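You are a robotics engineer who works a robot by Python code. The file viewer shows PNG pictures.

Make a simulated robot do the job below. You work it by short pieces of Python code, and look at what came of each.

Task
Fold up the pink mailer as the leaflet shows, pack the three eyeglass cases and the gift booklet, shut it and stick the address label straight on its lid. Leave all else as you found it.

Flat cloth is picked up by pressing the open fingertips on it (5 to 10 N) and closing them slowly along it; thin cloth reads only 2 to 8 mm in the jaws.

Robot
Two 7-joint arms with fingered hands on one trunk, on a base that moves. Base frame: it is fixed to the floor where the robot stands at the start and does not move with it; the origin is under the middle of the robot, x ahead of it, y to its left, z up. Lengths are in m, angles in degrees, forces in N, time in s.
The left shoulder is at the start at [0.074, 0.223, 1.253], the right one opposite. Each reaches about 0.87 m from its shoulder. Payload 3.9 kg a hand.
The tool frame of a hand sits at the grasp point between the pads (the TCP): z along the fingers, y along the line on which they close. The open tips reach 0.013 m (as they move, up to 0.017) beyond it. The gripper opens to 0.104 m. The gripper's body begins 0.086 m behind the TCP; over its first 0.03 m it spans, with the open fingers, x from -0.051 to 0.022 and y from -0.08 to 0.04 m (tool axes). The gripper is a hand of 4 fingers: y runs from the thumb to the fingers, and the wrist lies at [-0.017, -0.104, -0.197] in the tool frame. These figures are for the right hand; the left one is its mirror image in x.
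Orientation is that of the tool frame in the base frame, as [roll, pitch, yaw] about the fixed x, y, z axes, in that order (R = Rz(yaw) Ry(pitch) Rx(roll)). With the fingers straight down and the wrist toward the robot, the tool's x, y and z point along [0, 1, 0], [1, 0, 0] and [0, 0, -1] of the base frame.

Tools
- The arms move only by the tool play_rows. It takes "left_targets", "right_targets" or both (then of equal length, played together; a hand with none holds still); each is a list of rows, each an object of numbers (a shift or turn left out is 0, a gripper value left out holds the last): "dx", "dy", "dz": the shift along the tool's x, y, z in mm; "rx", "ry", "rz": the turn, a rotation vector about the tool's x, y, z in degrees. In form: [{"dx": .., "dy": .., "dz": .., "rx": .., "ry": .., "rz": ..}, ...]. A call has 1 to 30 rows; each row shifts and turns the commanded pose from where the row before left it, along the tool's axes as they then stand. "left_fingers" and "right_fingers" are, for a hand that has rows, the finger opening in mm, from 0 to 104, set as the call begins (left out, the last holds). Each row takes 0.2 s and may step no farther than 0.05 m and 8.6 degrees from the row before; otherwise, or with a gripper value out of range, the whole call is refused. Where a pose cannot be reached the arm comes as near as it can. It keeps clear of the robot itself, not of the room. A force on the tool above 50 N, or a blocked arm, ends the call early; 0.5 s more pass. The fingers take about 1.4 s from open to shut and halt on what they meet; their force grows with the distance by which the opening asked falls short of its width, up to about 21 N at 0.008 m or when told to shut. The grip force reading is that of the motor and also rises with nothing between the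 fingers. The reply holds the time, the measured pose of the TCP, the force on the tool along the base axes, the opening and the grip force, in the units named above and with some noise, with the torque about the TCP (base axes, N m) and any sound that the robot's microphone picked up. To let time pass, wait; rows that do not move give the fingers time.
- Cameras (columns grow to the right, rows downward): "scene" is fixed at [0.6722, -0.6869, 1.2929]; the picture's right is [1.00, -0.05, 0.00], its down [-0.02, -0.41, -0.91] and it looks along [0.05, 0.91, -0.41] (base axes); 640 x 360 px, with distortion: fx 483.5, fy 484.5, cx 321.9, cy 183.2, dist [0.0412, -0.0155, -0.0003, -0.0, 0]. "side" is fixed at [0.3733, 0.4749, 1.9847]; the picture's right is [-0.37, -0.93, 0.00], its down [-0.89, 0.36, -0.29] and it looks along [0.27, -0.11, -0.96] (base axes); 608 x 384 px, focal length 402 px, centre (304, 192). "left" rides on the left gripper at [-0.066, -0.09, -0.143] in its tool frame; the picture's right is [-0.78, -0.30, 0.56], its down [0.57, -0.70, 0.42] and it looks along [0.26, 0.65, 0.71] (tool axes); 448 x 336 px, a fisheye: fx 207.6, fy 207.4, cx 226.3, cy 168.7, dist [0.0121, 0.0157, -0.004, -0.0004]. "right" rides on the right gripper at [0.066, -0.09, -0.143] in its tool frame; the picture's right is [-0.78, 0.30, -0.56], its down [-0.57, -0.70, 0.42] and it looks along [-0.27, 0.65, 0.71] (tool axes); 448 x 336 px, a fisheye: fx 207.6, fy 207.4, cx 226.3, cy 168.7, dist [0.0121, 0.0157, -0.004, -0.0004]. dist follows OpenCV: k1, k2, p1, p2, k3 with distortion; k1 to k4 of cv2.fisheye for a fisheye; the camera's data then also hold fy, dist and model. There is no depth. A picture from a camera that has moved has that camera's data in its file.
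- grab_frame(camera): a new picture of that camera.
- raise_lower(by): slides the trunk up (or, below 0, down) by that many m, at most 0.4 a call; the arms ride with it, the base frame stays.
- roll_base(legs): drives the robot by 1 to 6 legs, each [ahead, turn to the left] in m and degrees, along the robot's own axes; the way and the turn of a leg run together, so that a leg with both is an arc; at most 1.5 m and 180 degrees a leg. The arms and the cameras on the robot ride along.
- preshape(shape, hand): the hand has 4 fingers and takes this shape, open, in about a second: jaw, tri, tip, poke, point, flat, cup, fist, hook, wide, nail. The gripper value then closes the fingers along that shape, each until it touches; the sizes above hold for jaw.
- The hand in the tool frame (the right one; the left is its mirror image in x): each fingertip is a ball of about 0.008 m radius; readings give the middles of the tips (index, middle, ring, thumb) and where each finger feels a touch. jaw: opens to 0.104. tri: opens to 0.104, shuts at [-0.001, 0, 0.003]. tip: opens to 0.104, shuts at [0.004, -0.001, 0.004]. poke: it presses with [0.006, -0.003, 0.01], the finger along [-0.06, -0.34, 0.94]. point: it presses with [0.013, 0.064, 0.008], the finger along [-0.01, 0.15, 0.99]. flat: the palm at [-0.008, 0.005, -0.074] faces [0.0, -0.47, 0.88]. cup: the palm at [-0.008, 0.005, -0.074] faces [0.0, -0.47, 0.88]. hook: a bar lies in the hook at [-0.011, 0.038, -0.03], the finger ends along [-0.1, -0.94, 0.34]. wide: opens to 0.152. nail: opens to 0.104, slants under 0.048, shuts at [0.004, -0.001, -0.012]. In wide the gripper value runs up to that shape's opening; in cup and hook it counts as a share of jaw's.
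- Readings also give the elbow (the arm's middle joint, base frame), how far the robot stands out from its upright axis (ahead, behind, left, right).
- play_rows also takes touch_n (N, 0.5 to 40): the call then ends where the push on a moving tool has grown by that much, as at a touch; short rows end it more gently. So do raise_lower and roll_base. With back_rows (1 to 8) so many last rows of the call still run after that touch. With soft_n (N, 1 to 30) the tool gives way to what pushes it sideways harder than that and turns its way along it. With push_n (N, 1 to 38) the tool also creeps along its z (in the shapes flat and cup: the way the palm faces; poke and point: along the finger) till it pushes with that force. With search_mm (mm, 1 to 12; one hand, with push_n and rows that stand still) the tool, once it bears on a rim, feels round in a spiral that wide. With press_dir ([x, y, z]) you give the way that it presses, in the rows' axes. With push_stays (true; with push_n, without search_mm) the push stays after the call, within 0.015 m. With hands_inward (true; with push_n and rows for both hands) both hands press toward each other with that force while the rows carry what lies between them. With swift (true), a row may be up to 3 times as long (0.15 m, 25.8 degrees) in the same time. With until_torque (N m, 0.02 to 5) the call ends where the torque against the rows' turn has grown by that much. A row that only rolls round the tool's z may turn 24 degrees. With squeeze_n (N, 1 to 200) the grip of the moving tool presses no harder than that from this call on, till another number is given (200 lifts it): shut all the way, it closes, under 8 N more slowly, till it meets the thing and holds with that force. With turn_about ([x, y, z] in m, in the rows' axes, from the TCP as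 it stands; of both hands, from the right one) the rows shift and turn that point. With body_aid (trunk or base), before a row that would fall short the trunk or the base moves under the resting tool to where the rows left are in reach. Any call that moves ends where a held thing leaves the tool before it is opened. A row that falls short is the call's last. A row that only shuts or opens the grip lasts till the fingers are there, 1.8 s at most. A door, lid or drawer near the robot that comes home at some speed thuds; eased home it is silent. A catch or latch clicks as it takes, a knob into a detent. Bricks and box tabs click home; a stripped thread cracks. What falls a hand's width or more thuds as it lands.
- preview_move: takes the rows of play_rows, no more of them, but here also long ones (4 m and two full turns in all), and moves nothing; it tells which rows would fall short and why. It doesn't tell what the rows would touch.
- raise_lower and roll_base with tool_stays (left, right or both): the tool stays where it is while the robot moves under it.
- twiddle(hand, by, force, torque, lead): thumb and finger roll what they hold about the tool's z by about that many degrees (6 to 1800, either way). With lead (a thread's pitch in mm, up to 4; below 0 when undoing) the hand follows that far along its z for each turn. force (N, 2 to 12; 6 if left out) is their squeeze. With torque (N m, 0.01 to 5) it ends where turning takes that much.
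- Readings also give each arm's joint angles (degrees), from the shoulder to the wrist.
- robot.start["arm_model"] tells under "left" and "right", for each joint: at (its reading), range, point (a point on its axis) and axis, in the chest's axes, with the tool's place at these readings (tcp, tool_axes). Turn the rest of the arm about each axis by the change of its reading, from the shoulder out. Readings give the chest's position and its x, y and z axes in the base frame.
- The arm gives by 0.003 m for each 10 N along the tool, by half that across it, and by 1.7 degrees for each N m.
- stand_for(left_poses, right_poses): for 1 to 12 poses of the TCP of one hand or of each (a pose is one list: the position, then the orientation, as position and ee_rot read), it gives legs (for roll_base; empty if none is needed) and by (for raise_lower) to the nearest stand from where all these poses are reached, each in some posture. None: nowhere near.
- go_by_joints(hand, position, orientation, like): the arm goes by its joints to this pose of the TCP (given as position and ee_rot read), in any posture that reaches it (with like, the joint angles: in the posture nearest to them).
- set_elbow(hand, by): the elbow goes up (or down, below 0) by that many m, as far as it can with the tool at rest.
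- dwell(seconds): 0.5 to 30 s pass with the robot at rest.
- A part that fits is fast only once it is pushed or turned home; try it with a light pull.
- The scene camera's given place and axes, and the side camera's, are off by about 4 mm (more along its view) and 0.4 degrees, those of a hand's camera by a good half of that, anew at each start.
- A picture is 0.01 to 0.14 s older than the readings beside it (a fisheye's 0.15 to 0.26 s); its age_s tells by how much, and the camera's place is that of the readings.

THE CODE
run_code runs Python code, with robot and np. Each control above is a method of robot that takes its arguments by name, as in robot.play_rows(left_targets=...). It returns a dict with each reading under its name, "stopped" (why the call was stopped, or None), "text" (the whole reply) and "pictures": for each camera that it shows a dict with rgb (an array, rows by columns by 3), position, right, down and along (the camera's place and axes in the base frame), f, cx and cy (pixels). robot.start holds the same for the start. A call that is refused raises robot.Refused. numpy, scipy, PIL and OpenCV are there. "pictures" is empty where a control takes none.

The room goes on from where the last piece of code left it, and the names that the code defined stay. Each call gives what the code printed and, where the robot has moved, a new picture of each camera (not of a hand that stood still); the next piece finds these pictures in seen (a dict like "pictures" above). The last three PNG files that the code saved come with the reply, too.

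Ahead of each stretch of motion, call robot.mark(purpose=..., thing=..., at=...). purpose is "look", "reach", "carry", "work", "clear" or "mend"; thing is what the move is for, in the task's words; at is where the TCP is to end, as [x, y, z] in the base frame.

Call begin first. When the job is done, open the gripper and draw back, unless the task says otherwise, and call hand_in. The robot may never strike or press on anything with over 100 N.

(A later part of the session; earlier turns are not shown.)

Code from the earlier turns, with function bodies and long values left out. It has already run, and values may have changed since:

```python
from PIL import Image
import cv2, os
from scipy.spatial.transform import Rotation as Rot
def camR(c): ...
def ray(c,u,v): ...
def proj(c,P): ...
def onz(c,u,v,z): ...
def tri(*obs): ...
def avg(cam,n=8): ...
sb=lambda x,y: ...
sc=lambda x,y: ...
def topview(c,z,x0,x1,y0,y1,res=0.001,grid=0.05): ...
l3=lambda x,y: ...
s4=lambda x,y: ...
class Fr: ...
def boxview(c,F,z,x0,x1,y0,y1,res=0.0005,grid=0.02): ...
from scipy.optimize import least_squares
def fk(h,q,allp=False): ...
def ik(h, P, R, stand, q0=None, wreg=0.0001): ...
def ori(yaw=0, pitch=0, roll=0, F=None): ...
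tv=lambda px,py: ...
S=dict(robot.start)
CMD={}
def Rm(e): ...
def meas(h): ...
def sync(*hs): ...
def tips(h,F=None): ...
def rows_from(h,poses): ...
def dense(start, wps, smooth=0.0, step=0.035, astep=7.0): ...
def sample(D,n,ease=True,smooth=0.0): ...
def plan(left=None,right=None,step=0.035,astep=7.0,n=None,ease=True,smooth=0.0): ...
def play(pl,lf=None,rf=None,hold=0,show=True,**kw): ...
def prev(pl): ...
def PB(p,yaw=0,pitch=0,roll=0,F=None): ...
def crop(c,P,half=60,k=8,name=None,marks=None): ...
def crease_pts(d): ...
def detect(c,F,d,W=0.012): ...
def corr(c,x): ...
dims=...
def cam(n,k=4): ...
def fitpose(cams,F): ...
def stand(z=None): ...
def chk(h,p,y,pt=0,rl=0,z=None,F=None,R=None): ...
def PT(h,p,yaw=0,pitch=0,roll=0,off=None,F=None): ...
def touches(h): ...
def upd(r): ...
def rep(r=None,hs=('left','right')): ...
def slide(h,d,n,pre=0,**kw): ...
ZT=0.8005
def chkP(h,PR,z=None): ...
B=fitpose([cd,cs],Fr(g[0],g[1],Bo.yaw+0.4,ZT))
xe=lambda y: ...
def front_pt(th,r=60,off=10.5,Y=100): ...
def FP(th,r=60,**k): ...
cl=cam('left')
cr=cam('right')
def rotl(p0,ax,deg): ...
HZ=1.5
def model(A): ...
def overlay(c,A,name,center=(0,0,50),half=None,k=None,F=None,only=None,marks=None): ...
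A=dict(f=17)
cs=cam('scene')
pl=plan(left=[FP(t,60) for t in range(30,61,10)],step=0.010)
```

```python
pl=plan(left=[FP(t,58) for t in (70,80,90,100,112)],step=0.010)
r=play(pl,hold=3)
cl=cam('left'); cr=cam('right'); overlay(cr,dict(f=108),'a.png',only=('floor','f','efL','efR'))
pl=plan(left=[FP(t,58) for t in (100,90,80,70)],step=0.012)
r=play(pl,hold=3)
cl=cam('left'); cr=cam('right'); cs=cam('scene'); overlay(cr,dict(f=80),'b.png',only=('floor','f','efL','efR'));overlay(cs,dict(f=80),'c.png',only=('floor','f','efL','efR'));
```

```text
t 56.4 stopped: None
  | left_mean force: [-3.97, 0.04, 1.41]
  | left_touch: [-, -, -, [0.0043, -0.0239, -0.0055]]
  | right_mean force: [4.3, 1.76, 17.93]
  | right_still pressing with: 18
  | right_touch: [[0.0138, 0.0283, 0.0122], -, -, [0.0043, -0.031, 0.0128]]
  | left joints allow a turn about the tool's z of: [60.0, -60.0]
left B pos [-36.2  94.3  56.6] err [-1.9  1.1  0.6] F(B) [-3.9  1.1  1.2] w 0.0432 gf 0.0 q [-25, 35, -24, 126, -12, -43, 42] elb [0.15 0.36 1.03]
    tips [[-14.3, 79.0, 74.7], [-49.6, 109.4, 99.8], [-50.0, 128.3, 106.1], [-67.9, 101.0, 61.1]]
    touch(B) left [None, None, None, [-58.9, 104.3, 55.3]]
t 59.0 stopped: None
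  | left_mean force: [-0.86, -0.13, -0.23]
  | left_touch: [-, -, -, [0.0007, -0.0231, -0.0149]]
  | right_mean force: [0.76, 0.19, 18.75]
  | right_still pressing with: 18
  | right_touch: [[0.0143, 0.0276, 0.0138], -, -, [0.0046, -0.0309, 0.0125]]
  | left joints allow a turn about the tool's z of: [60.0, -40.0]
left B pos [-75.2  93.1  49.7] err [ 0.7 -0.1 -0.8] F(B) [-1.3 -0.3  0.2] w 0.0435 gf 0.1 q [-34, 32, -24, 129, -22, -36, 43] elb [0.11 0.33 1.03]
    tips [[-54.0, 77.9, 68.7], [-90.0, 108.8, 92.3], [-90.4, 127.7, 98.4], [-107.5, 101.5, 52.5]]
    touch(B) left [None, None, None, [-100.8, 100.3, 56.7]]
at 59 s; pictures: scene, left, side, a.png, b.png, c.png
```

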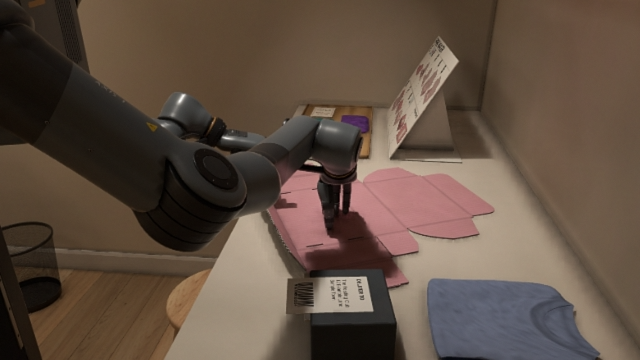

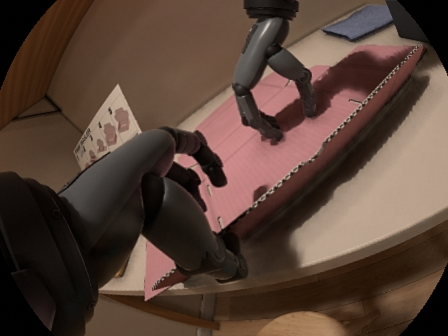

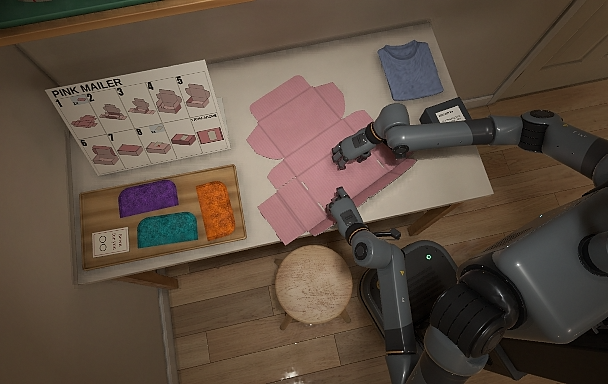

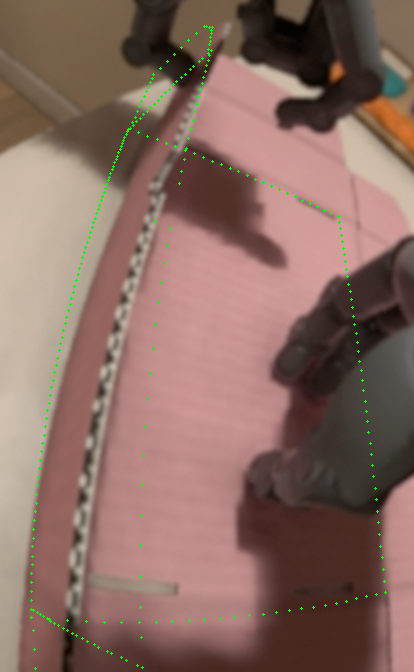

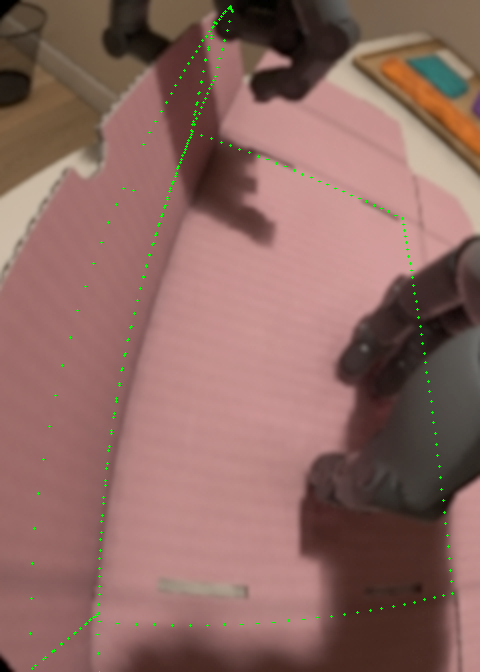

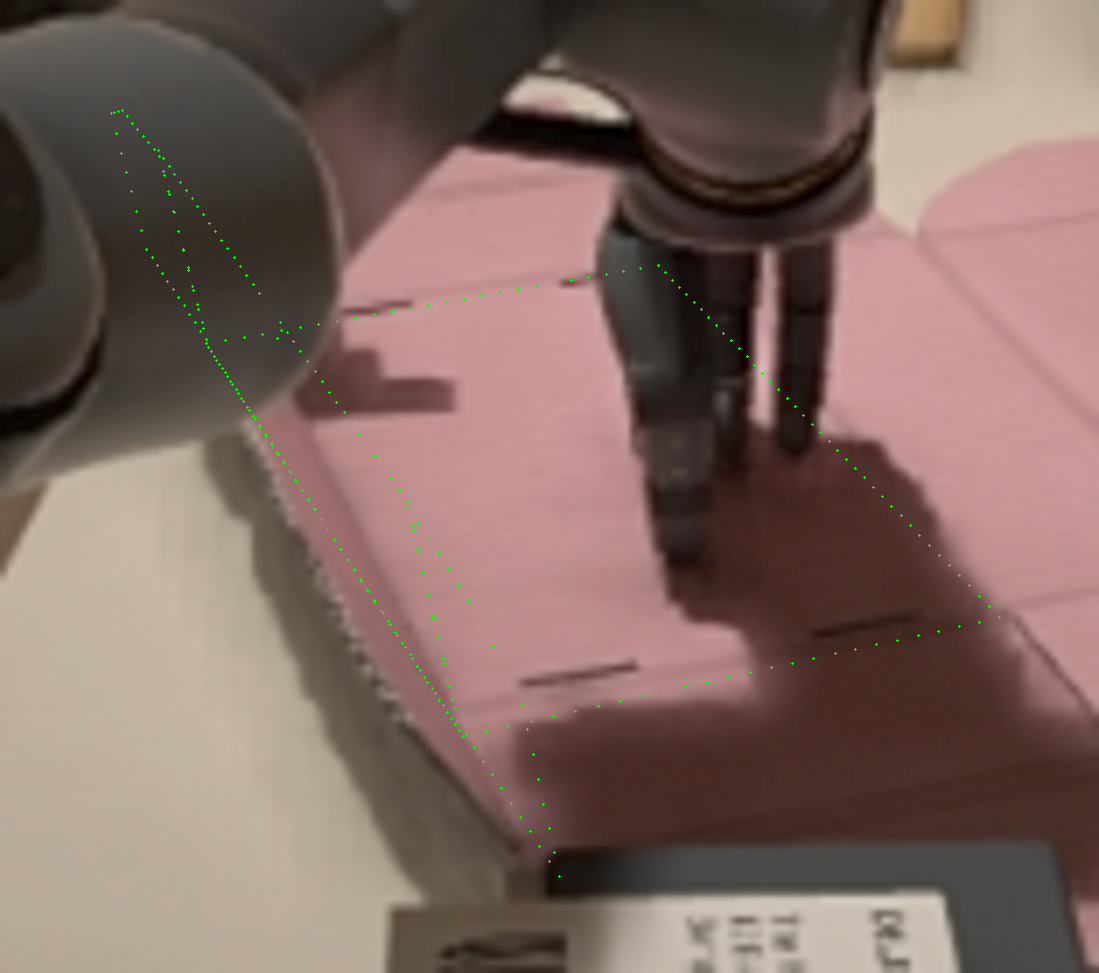

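```python
USE=lambda x,y,ax: x>-0.07
def fitpose(cams,F,use=None):
    use=use or USE
    for it in range(2):
        cp=crease_pts(dims)
        obs=[[o for o in detect(c,F,dims,0.016 if it==0 else 0.008) if use(*cp[o[0]][0],o[1])] for c in cams]
        W=[[(i,ax,onz(c,u,v,0.8035)) for i,ax,u,v in ob] for c,ob in zip(cams,obs)]
        g=lambda x:np.array([(Fr(*x,ZT).b(p)[ax]-cp[i][0][ax])*1000 for w in W for i,ax,p in w])
        s=least_squares(g,[*F.o[:2],F.yaw],loss='soft_l1',x_scale=[.001,.001,.1]); F=Fr(*s.x,ZT)
    print('fit',s.x,len(s.fun),np.median(abs(s.fun))); return F
cd=cam('side'); B=fitpose([cd,cs],B); rep()
def FP(th,r=58,Y=58): return PT('left',front_pt(th,r,off=11,Y=Y),2,np.interp(th,[60,100,150],[19,14,6]))
robot.mark(purpose='work',thing='pink mailer: crease the front wall',at=FP(150)[0].tolist())
pl=plan(left=[FP(58,Y=85),FP(66,Y=60)]+[FP(t) for t in range(75,146,10)]+[FP(152)],step=0.012,smooth=0.3)
prev(pl)
r=play(pl,hold=3)
cr=cam('right'); overlay(cr,dict(f=148),'a.png',only=('floor','f','efL','efR'))
```

```text
fit [ 0.7146  0.2129 14.949 ] 60 0.12149543784157474
left B pos [-89.9  82.7  49.7] err [ 0.7 -0.  -0.8] F(B) [-1.2 -0.4  0.2] w 0.0435 gf 0.1 q [-34, 32, -24, 129, -22, -36, 43] elb [0.11 0.33 1.03]
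    tips [[-67.7, 69.1, 68.7], [-105.8, 97.3, 92.3], [-107.5, 116.2, 98.4], [-122.7, 88.8, 52.5]]
right B pos [ 12.4 -43.7  14.8] err [-0.8  1.4 -1.5] F(B) [ 0.5  0.3 19.2] w 0.0401 gf 0.4 q [45, 19, -64, 82, 58, -49, -15] elb [ 0.56 -0.23  1.07]
    tips [[13.4, -15.5, 10.6], [32.7, -21.1, 10.9], [52.5, -28.6, 13.8], [0.8, -69.6, 12.5]]
    touch(B) left [None, None, None, [-115.9, 88.1, 56.7]]
    touch(B) right [[9.1, -12.7, 1.2], None, None, [-3.1, -70.7, 2.1]]
13 rows; every row is in reach
left fingertips at the last pose, as now bent (base frame): [[0.727, 0.27, 0.842], [0.687, 0.279, 0.874], [0.678, 0.296, 0.882], [0.667, 0.262, 0.838]]
t 62.5 stopped: None
  | left_mean force: [-11.8, -2.99, 12.59]
  | left_touch: [-, -, -, [-0.0054, -0.0257, -0.0045]]
  | right_mean force: [2.88, 1.0, 16.81]
  | right_still pressing with: 18
  | right_touch: [[0.014, 0.0285, 0.0125], -, -, [0.0027, -0.0301, 0.0116]]
  | left joints allow a turn about the tool's z of: [240.0, -50.0]
left B pos [-4.9 59.4 36. ] err [-4.2 -1.   6.5] F(B) [-11.7   0.1  13. ] w 0.0437 gf 0.1 q [-10, 17, -23, 115, -13, -64, 38] elb [0.24 0.29 0.97]
    tips [[23.1, 50.7, 49.3], [-13.9, 70.7, 81.5], [-18.1, 88.8, 88.5], [-37.5, 57.3, 46.0]]
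    touch(B) left [None, None, None, [-30.8, 53.2, 38.0]]
at 63 s; pictures: scene, left, side, a.png
```

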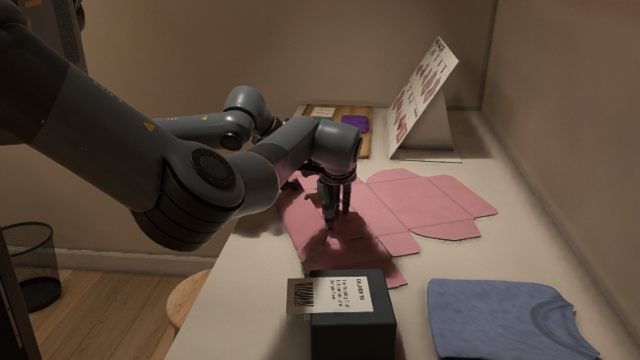

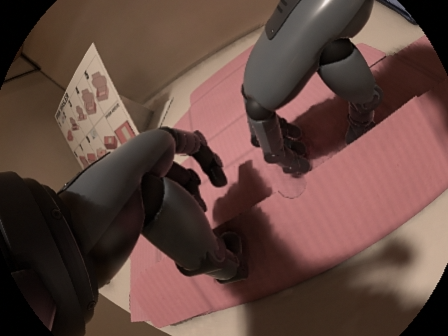

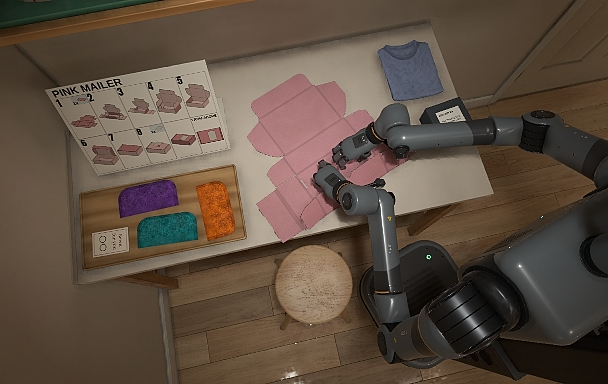

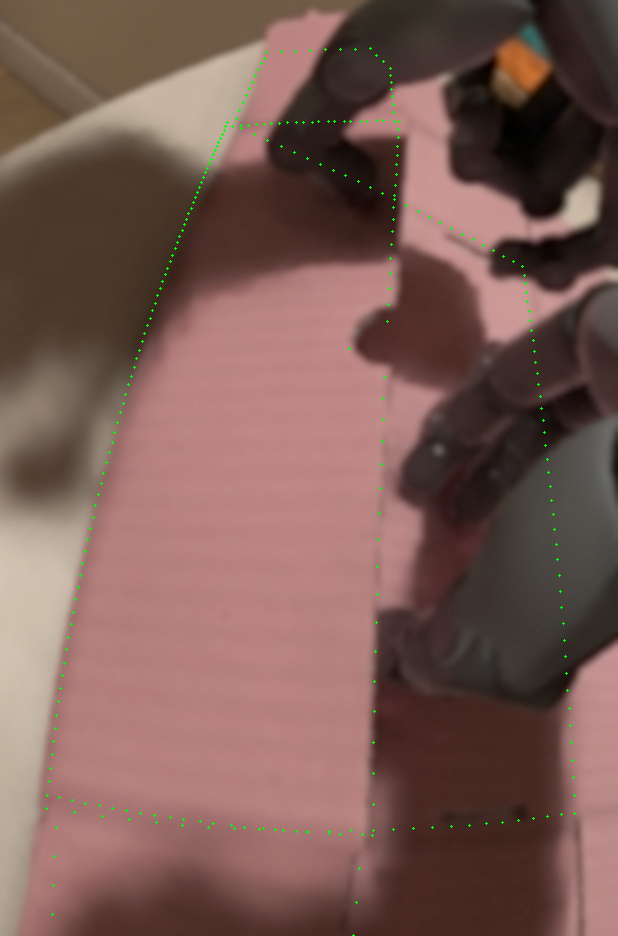

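```python
pl=plan(left=[FP(t) for t in range(140,79,-10)]+[FP(72)],step=0.014)
r=play(pl,hold=3)
cr=cam('right'); cs=cam('scene'); cd=cam('side'); B=fitpose([cd,cs],B)
overlay(cr,dict(f=80),'a.png',only=('floor','f','efL','efR'));overlay(cs,dict(f=80),'b.png',only=('floor','f','efL','efR'));
```

```text
t 64.6 stopped: None
  | left_mean force: [0.14, 0.17, 0.14]
  | right_mean force: [-0.61, 0.01, 17.96]
  | right_still pressing with: 18
  | right_touch: [[0.0128, 0.0263, 0.0129], -, -, [0.0032, -0.032, 0.0124]]
  | left joints allow a turn about the tool's z of: [320.0, -30.0]
left B pos [-72.2  60.8  50. ] err [ 1.7  0.3 -0.9] F(B) [ 0.   0.5 -0.8] w 0.0429 gf 0.1 q [-30, 16, -27, 124, -34, -47, 47] elb [0.13 0.26 1.  ]
    tips [[-47.5, 52.1, 68.7], [-90.4, 71.6, 92.8], [-96.0, 89.7, 99.0], [-104.4, 58.5, 52.9]]
fit [ 0.7181  0.2132 13.5484] 60 0.12976771335554416
at 65 s; pictures: scene, left, side, a.png, b.png
```

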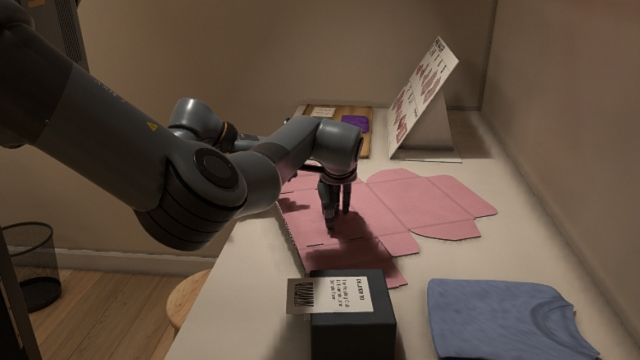

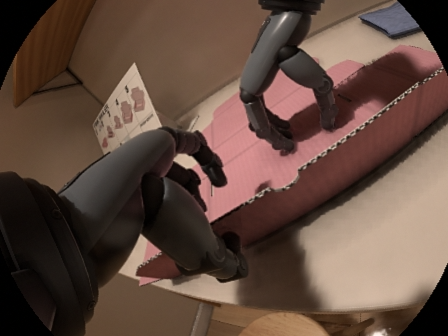

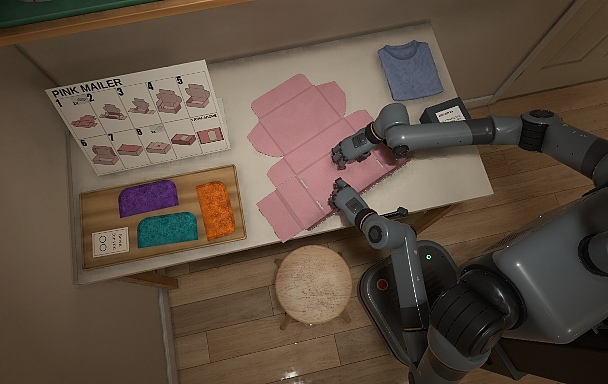

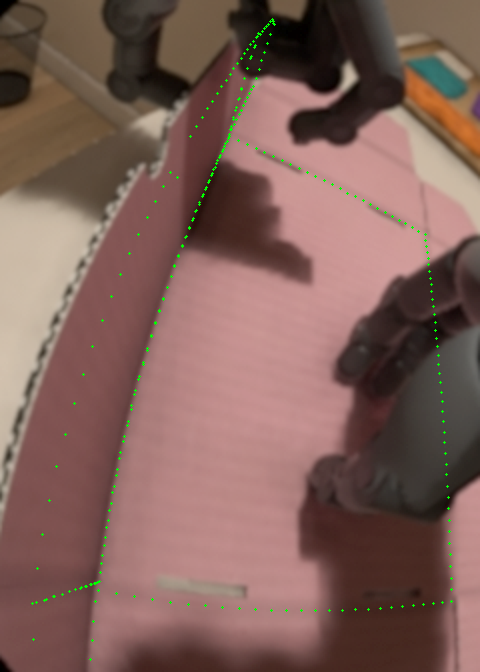

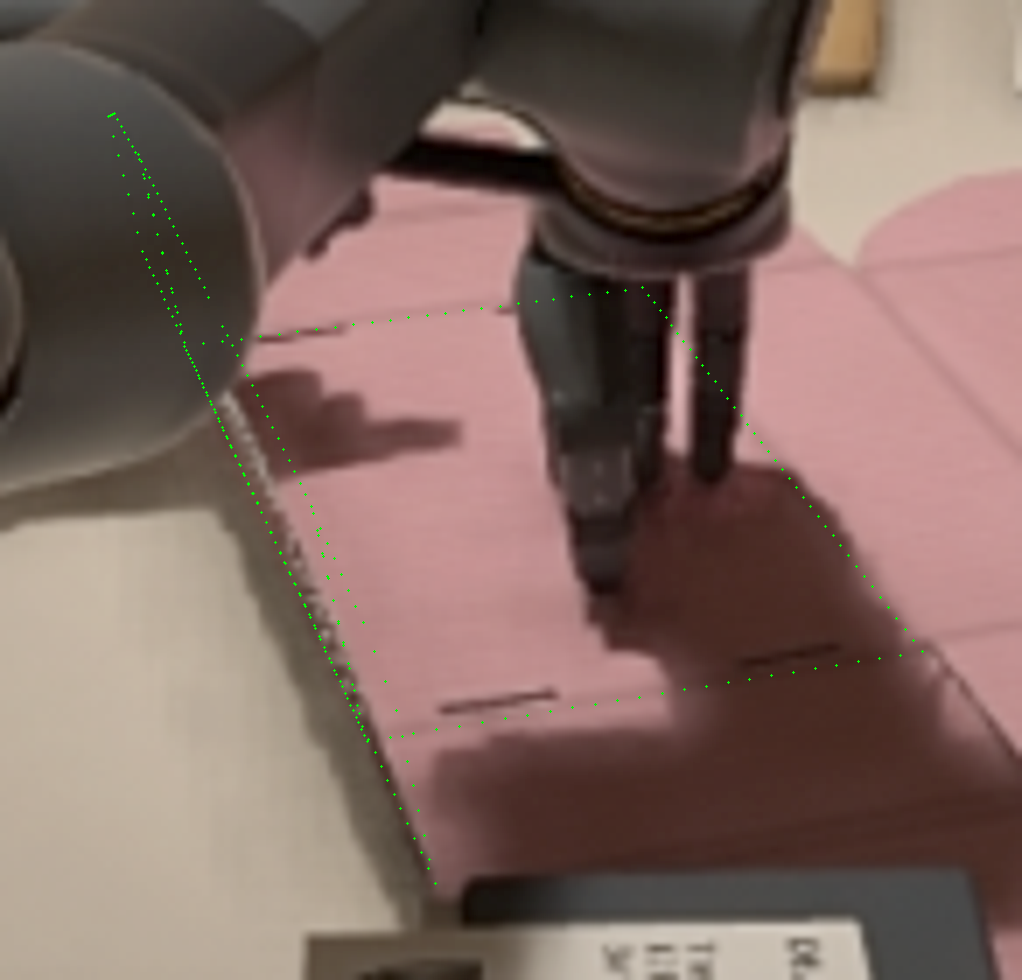

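```python
A=dict(f=72)
PINCH={'left':np.array([-0.004,-0.001,-0.012]),'right':np.array([0.004,-0.001,-0.012])}
def wallpt(th,r,Y): t=np.radians(th); return (-79-r*np.cos(t),Y,1.5+r*np.sin(t))
tl=PT('left',wallpt(72,54,-95),-3,15,off=PINCH['left'])
robot.mark(purpose='reach',thing='pink mailer: front wall and lid',at=tl[0].tolist())
Pr,Rr=CMD['right']
pl=plan(left=[PT('left',wallpt(72,56,45),0,17,off=PINCH['left']),tl],right=[(Pr+[0,0,0.04],Rr),PB((60,-150,95),68,0),PB((105,-270,105),68,5)],smooth=0.5,n=11)
prev(pl)
r=play(pl,rf=50)
r=upd(robot.preshape(shape='flat',hand='right')); print(S['right_fingertips'],S['right_grip_width']); rep(r,('right',))
```

```text
11 rows; every row is in reach
left fingertips at the last pose, as now bent (base frame): [[0.677, 0.098, 0.858], [0.633, 0.112, 0.884], [0.624, 0.129, 0.891], [0.618, 0.097, 0.845]]
right fingertips at the last pose, as now bent (base frame): [[0.878, 0.001, 0.893], [0.898, 0.0, 0.893], [0.919, -0.004, 0.896], [0.88, -0.054, 0.89]]
t 68.0 stopped: None
  | left joints allow a turn about the tool's z of: [340.0, -30.0]
  | right joints allow a turn about the tool's z of: [190.0, -40.0]
left B pos [-92.3 -89.5  39. ] err [-0.9  1.7 -2.5] F(B) [-0.5  0.2 -0.8] w 0.0429 gf 0.2 q [-17, 14, -47, 115, -43, -60, 57] elb [0.2  0.26 0.97]
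    tips [[-67.6, -100.4, 56.5], [-107.3, -77.1, 82.6], [-111.0, -58.6, 89.0], [-124.4, -88.9, 43.5]]
right B pos [ 103.  -270.3   92.5] err [ -2.   -0.3 -12.5] F(B) [-0.2  0.  -0.2] w 0.0494 gf 0.1 q [47, 39, -44, 77, 88, -60, -46] elb [ 0.57 -0.32  1.12]
    tips [[105.5, -235.8, 91.2], [125.1, -243.9, 91.0], [144.2, -252.1, 94.5], [90.5, -301.0, 87.2]]
[[0.0158, 0.0931, -0.0226], [-0.0107, 0.1041, -0.017], [-0.0375, 0.0908, -0.0179], [0.0479, 0.0522, -0.0438]] 0.0962
t 68.9 stopped: None
right B pos [ 103.  -270.4   92.5] err [ -2.   -0.4 -12.5] F(B) [ 0.1 -0.2 -0.9] w 0.0962 gf 0.0 q [47, 39, -44, 77, 88, -60, -46] elb [ 0.58 -0.32  1.12]
    tips [[121.8, -180.0, 122.5], [150.6, -179.1, 117.8], [170.6, -201.4, 117.7], [76.3, -207.6, 140.3]]
at 69 s; pictures: scene, right, left, side
```

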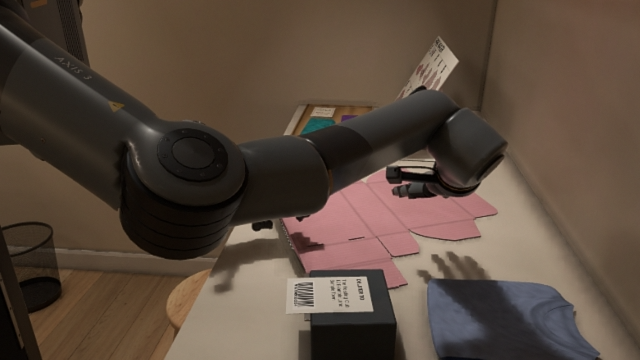

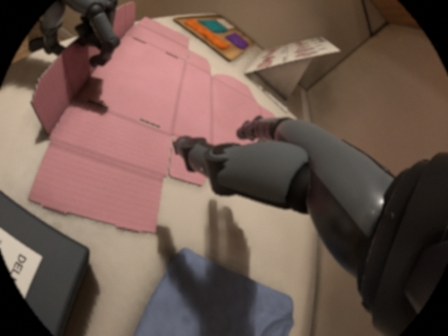

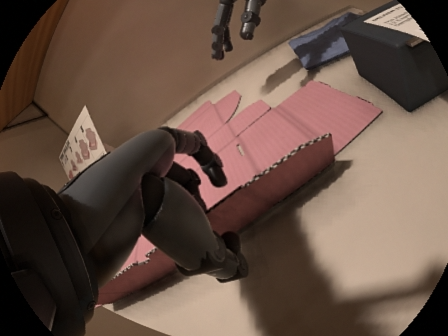

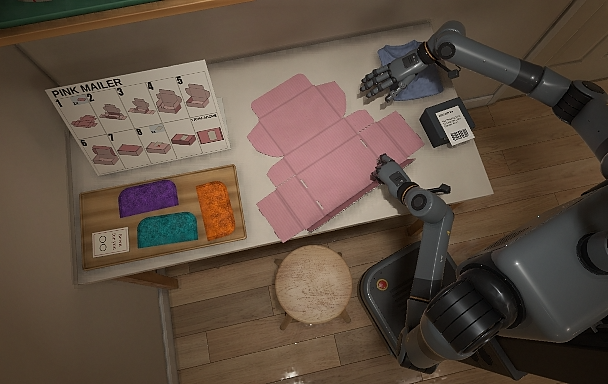

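```python
sync()
robot.mark(purpose='reach',thing='pink mailer: front wall',at=CMD['left'][0].tolist())
r=play({'left':[CMD['left']]},lf=0,squeeze_n=10)
Bt=Fr(0.690,0.225,0,ZT)
loc=B.b(CMD['left'][0]); Rl=B.R.T@CMD['left'][1]
tl=(Bt.w(loc),Bt.R@Rl)
robot.mark(purpose='carry',thing='pink mailer',at=tl[0].tolist())
pl=plan(left=[tl],step=0.010,astep=3)
r=play(pl)
cd=cam('side'); cs=cam('scene'); cr=cam('right')
Image.fromarray(boxview(cd,Bt,0.0,-0.25,0.45,-0.42,0.42,res=0.0007)).save('a.png')
```

```text
t 71.2 stopped: None
  | left_mean force: [-0.06, 0.01, 0.09]
  | left_touch: [[-0.0106, -0.0032, -0.0062], [0.0114, -0.0072, -0.0328], -, [0.0004, -0.0083, -0.0137]]
  | right_mean force: [-0.06, 0.05, 0.02]
  | left joints allow a turn about the tool's z of: [340.0, -30.0]
left B pos [-92.1 -89.2  39.1] err [0.1 0.2 0.2] F(B) [0.4 0.6 0.1] w 0.0003 gf 9.7 q [-17, 14, -47, 114, -44, -60, 57] elb [0.2  0.26 0.97]
    tips [[-92.8, -96.7, 51.9], [-107.9, -78.1, 86.8], [-111.8, -58.3, 94.0], [-109.0, -88.5, 47.8]]
    touch(B) left [[-97.4, -99.6, 44.3], [-106.8, -77.1, 69.0], None, [-103.6, -88.2, 50.2]]
t 73.2 stopped: None
  | left_touch: [[-0.0111, -0.0025, -0.0059], [0.011, -0.007, -0.0316], -, [0.0, -0.0082, -0.0135]]
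  | left joints allow a turn about the tool's z of: [320.0, -50.0]
left B pos [-134.1  -46.9   40.3] err [1.1 0.4 1.4] F(B) [1.  0.4 1.9] w 0.0001 gf 10.0 q [-24, 30, -45, 126, -34, -48, 50] elb [0.15 0.33 1.01]
    tips [[-136.5, -54.1, 53.1], [-146.8, -31.7, 95.2], [-146.0, -12.4, 101.2], [-150.3, -42.3, 48.9]]
    touch(B) left [[-141.0, -56.5, 45.3], [-145.2, -32.2, 69.1], None, [-145.0, -43.7, 51.2]]
at 73 s; pictures: scene, left, side, a.png
```

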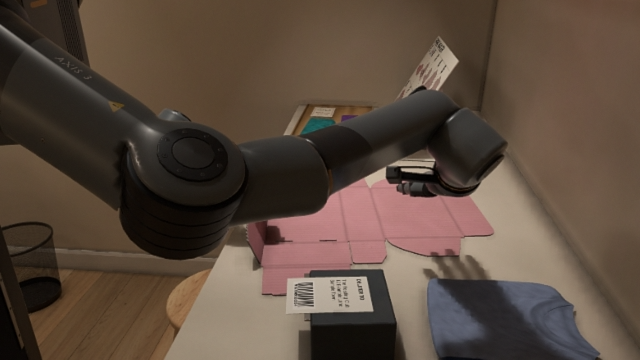

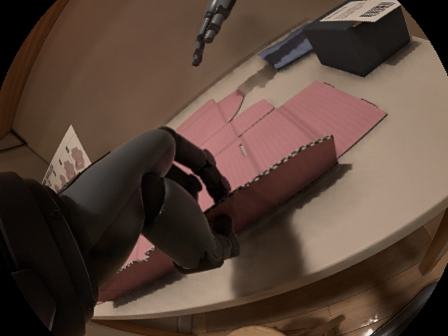

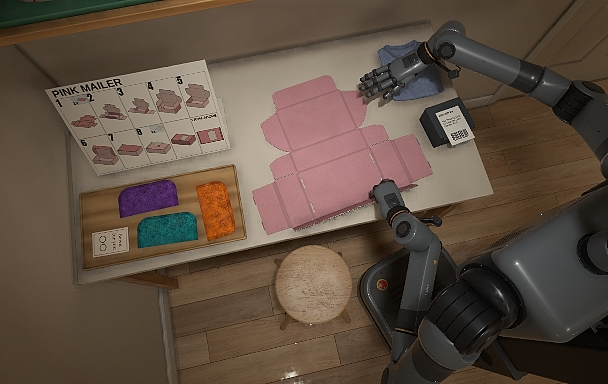

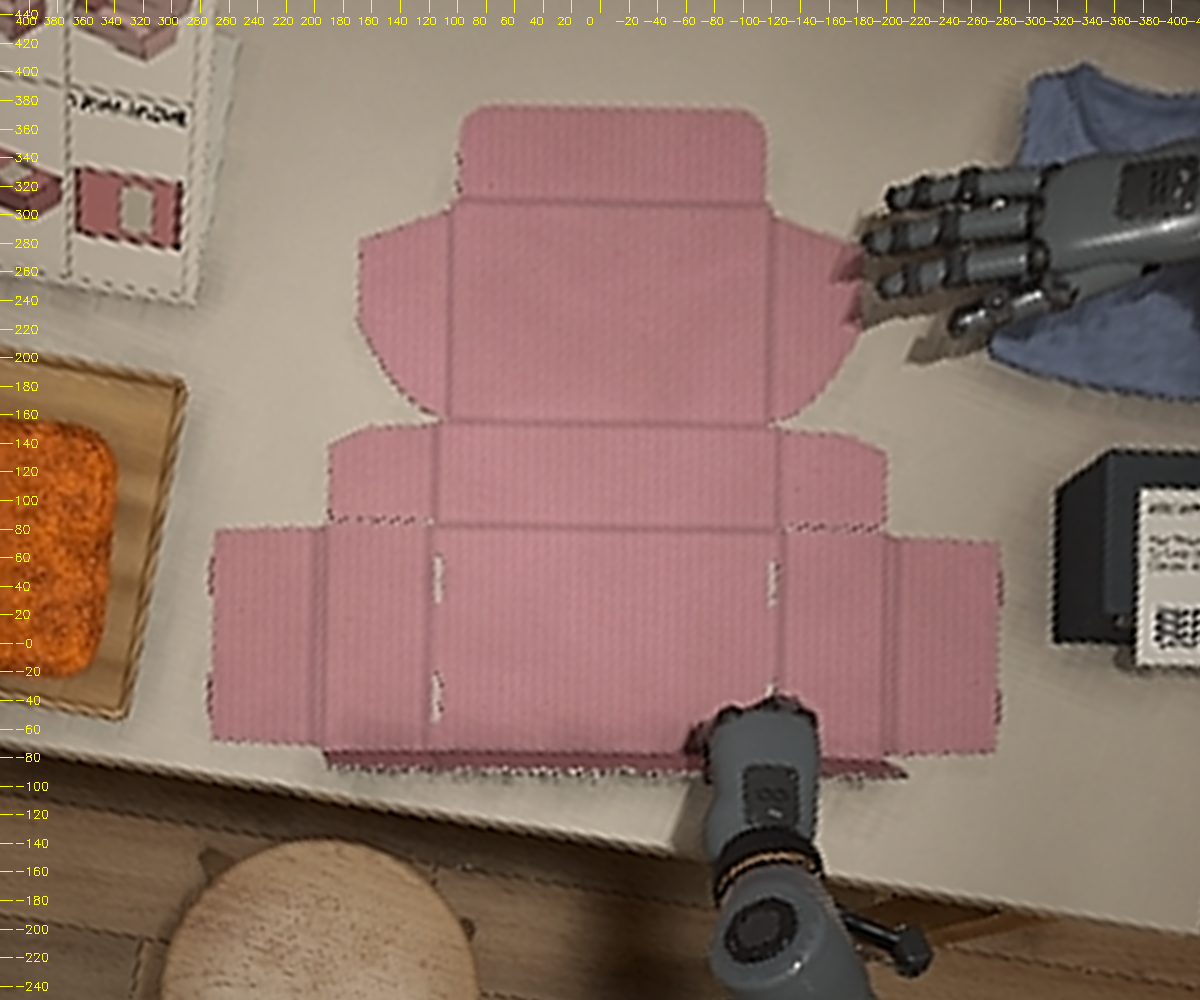

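```python
B=fitpose([cd,cs],Bt); rep()
FM={'right':np.array([-0.0107,0.1041,-0.017]),'left':np.array([0.0107,0.1041,-0.017])}
FT={'right':np.array([0.0479,0.0522,-0.0438]),'left':np.array([-0.0479,0.0522,-0.0438])}
def back_pt(th,r,Y,off=11): t=np.radians(th); return (79+r*np.cos(t)+off*np.sin(t),Y,1.5+r*np.sin(t)-off*np.cos(t))
for z in (1.254,1.19):
    print(z)
    chkP('right',PT('right',(228,-200,14),78,3,off=FM['right']),z)
    chkP('right',PT('right',(248,-88,12),78,5,off=FM['right']),z)
    for th in (45,90,150): chkP('right',PT('right',back_pt(th,118,-135),78,5,off=FT['right']),z)
    chkP('left',PT('left',(-12,80,11),-90,11,off=FM['left']),z)
```

```text
fit [ 0.6906  0.223  -0.9851] 65 0.12924639891395695
left B pos [-90.4 -88.3  40.3] err [1.  0.6 1.4] F(B) [0.9 0.6 1.9] w 0.0001 gf 10.0 q [-24, 30, -45, 126, -34, -48, 50] elb [0.15 0.33 1.01]
    tips [[-91.0, -95.8, 53.1], [-106.6, -76.8, 95.2], [-110.6, -57.9, 101.2], [-107.3, -87.9, 48.9]]
right B pos [ 195.  -245.    92.4] err [-0.1  0.1 -0.1] F(B) [-0.1 -0.2 -0.1] w 0.0962 gf 0.0 q [47, 39, -44, 77, 88, -60, -46] elb [ 0.57 -0.32  1.12]
    tips [[190.2, -150.9, 123.8], [218.6, -144.0, 119.6], [245.7, -155.9, 123.8], [160.0, -188.4, 143.5]]
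    touch(B) left [[-94.8, -99.3, 45.3], [-104.9, -76.8, 69.1], None, [-101.8, -87.9, 51.2]]
1.254
right [ 196. -299.   -8.] [ 41.  35. -45.  65.  88. -53. -57.] 0.0 0.0 elb [ 0.56 -0.31  1.09]
right [ 216. -186.  -14.] [ 52.  17. -47.  43.  87. -50. -59.] 0.0 0.0 elb [ 0.59 -0.21  1.1 ]
right [ 207. -192.   29.] [ 49.  26. -48.  61.  83. -51. -47.] 0.0 0.0 elb [ 0.58 -0.26  1.1 ]
right [ 127. -192.   71.] [ 38.  38. -47.  93.  70. -53. -26.] 0.0 0.0 elb [ 0.54 -0.33  1.08]
right [  19. -192.   22.] [ 19.  38. -47. 109.  52. -52. -19.] 0.0 0.0 elb [ 0.47 -0.36  1.03]
left [-23. 179. -26.] [  22.   39.   -9.   61.   88.  -95. -105.] 0.0 0.0 elb [0.38 0.41 1.06]
1.19
right [ 196. -299.   -8.] [ 42.  42. -44.  76.  87. -57. -48.] 0.0 0.0 elb [ 0.56 -0.34  1.05]
right [ 216. -186.  -14.] [ 51.  26. -48.  61.  84. -53. -46.] 0.0 0.0 elb [ 0.59 -0.25  1.05]
right [ 207. -192.   29.] [ 50.  32. -47.  72.  82. -56. -39.] 0.0 0.0 elb [ 0.59 -0.28  1.05]
right [ 127. -192.   71.] [ 41.  42. -45. 100.  72. -58. -21.] 0.0 0.0 elb [ 0.55 -0.34  1.04]
right [  19. -192.   22.] [ 22.  42. -45. 118.  54. -57. -13.] 0.0 0.0 elb [ 0.48 -0.37  0.99]
left [-23. 179. -26.] [ 35.  65. -62.  55. -43.  79.  56.] 0.0 0.0 elb [0.38 0.48 1.09]
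at 73 s; pictures: none, as the robot has not moved
```

```python
Lgrip=CMD['left']
def tilt(PR,deg,p0=(370,100,0),p1=(75,272,0)):
    a=B.w(np.array(p0)/1000); ax=B.w(np.array(p1)/1000)-a; ax/=np.linalg.norm(ax)
    R=Rot.from_rotvec(ax*np.radians(deg)).as_matrix(); return (a+R@(PR[0]-a),R@PR[1])
print(B.b(tilt(Lgrip,13)[0]),B.b(tilt(Lgrip,-13)[0]))
sg=1 if tilt(Lgrip,13)[0][2]>Lgrip[0][2] else -1
robot.mark(purpose='work',thing='pink mailer: tilt it to get under the lid',at=tilt(Lgrip,sg*13)[0].tolist())
pl=plan(left=[tilt(Lgrip,sg*a) for a in (4,8,13)],right=[PT('right',(226,-200,85),78,3,off=FM['right']),PT('right',(228,-203,15),78,3,off=FM['right'])],step=0.016,smooth=0.8)
r=play(pl)
cd=cam('side'); cs=cam('scene'); cr=cam('right')
Image.fromarray(cs['rgb']).crop((220,130,540,330)).resize((1280,800),Image.BICUBIC).save('a.png')
```

```text
[-0.0819 -0.0726  0.1269] [-0.0907 -0.0878 -0.0511]
t 75.6 stopped: None
  | left_touch: [[-0.0098, -0.0047, -0.0068], [0.0104, -0.006, -0.0319], -, [-0.0004, -0.0081, -0.0135]]
  | left joints allow a turn about the tool's z of: [0.0, -80.0]
  | right joints allow a turn about the tool's z of: [170.0, -30.0]
left B pos [-80.8 -72.9 126.2] err [ 1.1 -0.2 -0.7] F(B) [-0.1 -0.2  0.2] w 0.0001 gf 10.1 q [-18, 37, -37, 143, -4, -63, 44] elb [0.18 0.37 1.02]
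    tips [[-80.6, -77.9, 138.8], [-90.4, -51.1, 179.5], [-93.8, -31.3, 182.3], [-96.5, -70.6, 136.6]]
right B pos [ 198.4 -303.    -5.8] err [ 2.3 -1.4  1.6] F(B) [ 1.3 -0.2  0.2] w 0.0962 gf 0.1 q [41, 36, -45, 66, 88, -54, -56] elb [ 0.56 -0.32  1.09]
    tips [[201.9, -208.0, 22.9], [230.8, -203.6, 18.3], [256.8, -217.7, 22.6], [168.8, -242.1, 43.8]]
    touch(B) left [[-86.7, -81.2, 134.0], [-90.9, -56.5, 154.4], None, [-90.7, -70.7, 138.2]]
at 76 s; pictures: scene, right, left, side, a.png
```

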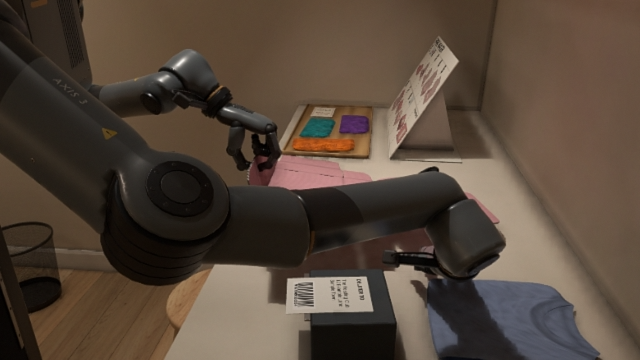

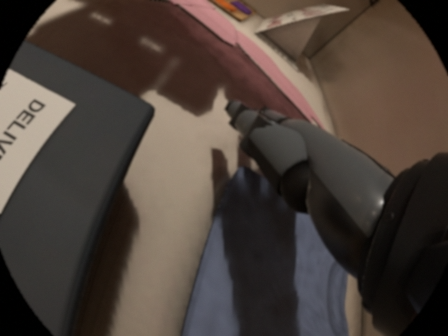

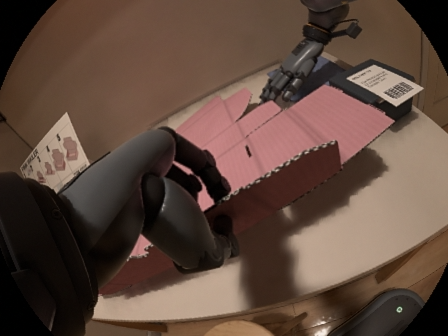

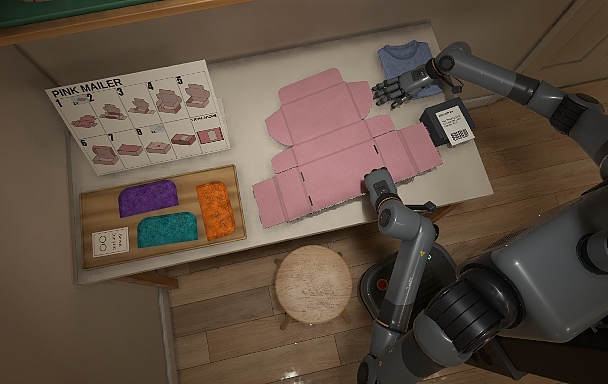

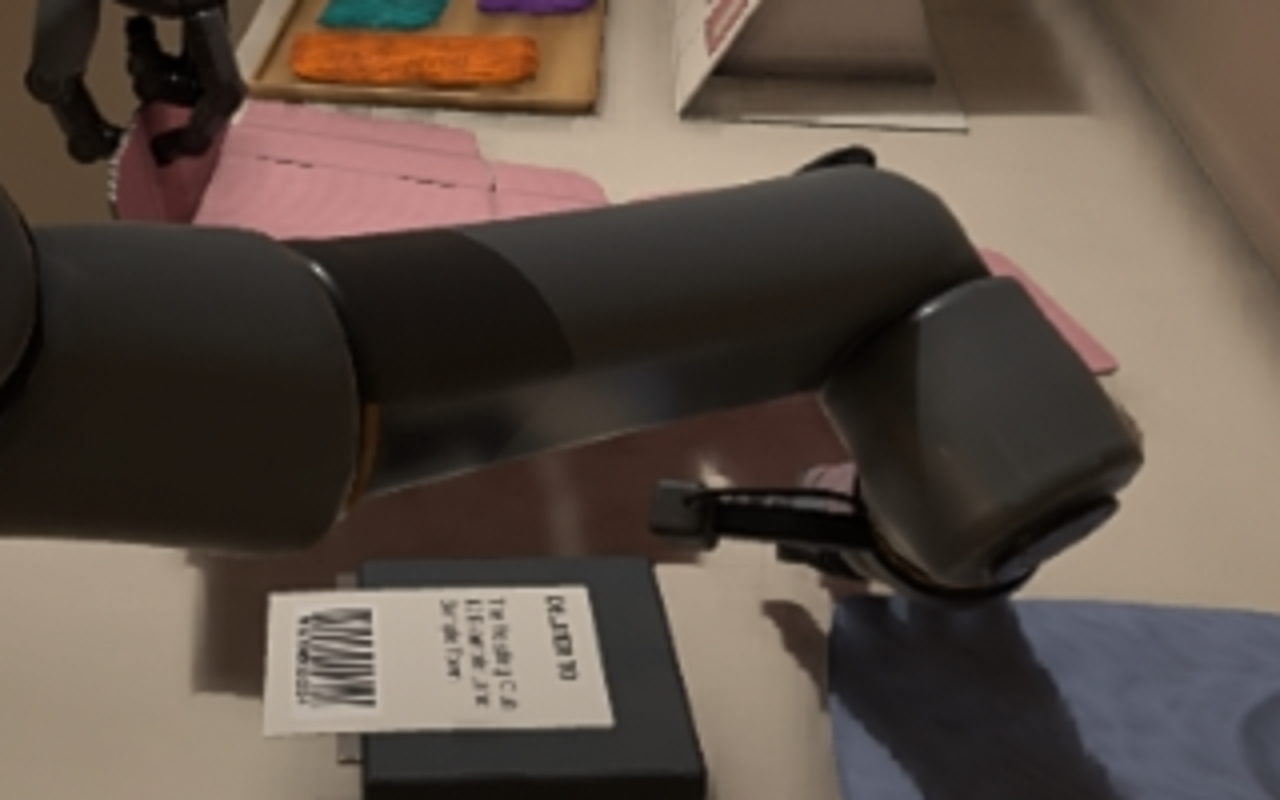

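```python
cl=cam('left')
class FT_:
    def __init__(s,o,R): s.o=o; s.R=R
    def w(s,p): return np.array(p,float)@s.R.T+s.o
    def b(s,p): return (np.array(p,float)-s.o)@s.R
o,R_=tilt((B.o,B.R),sg*13); Ft=FT_(o,R_)
overlay(cl,A,'a.png',F=Ft,only=('lid','dR','ebR','t','b','sR','iR'),marks=tips('right')); overlay(cr,A,'b.png',F=Ft); overlay(cd,A,'c.png',F=Ft)
print(B.b(Ft.w(np.array([[218,-175,0],[277,-175,0],[180,-135,0],[250,-85,0],[370,-100,0]])/1000))*1000)
```

```text
[[ 222.0553 -168.0448   70.6637]
 [ 280.6716 -168.7028   63.9787]
 [ 183.8563 -128.3861   67.196 ]
 [ 252.8435  -80.1231   49.548 ]
 [ 372.2305  -96.1745   38.8664]]
at 76 s; pictures: a.png, b.png, c.png
```

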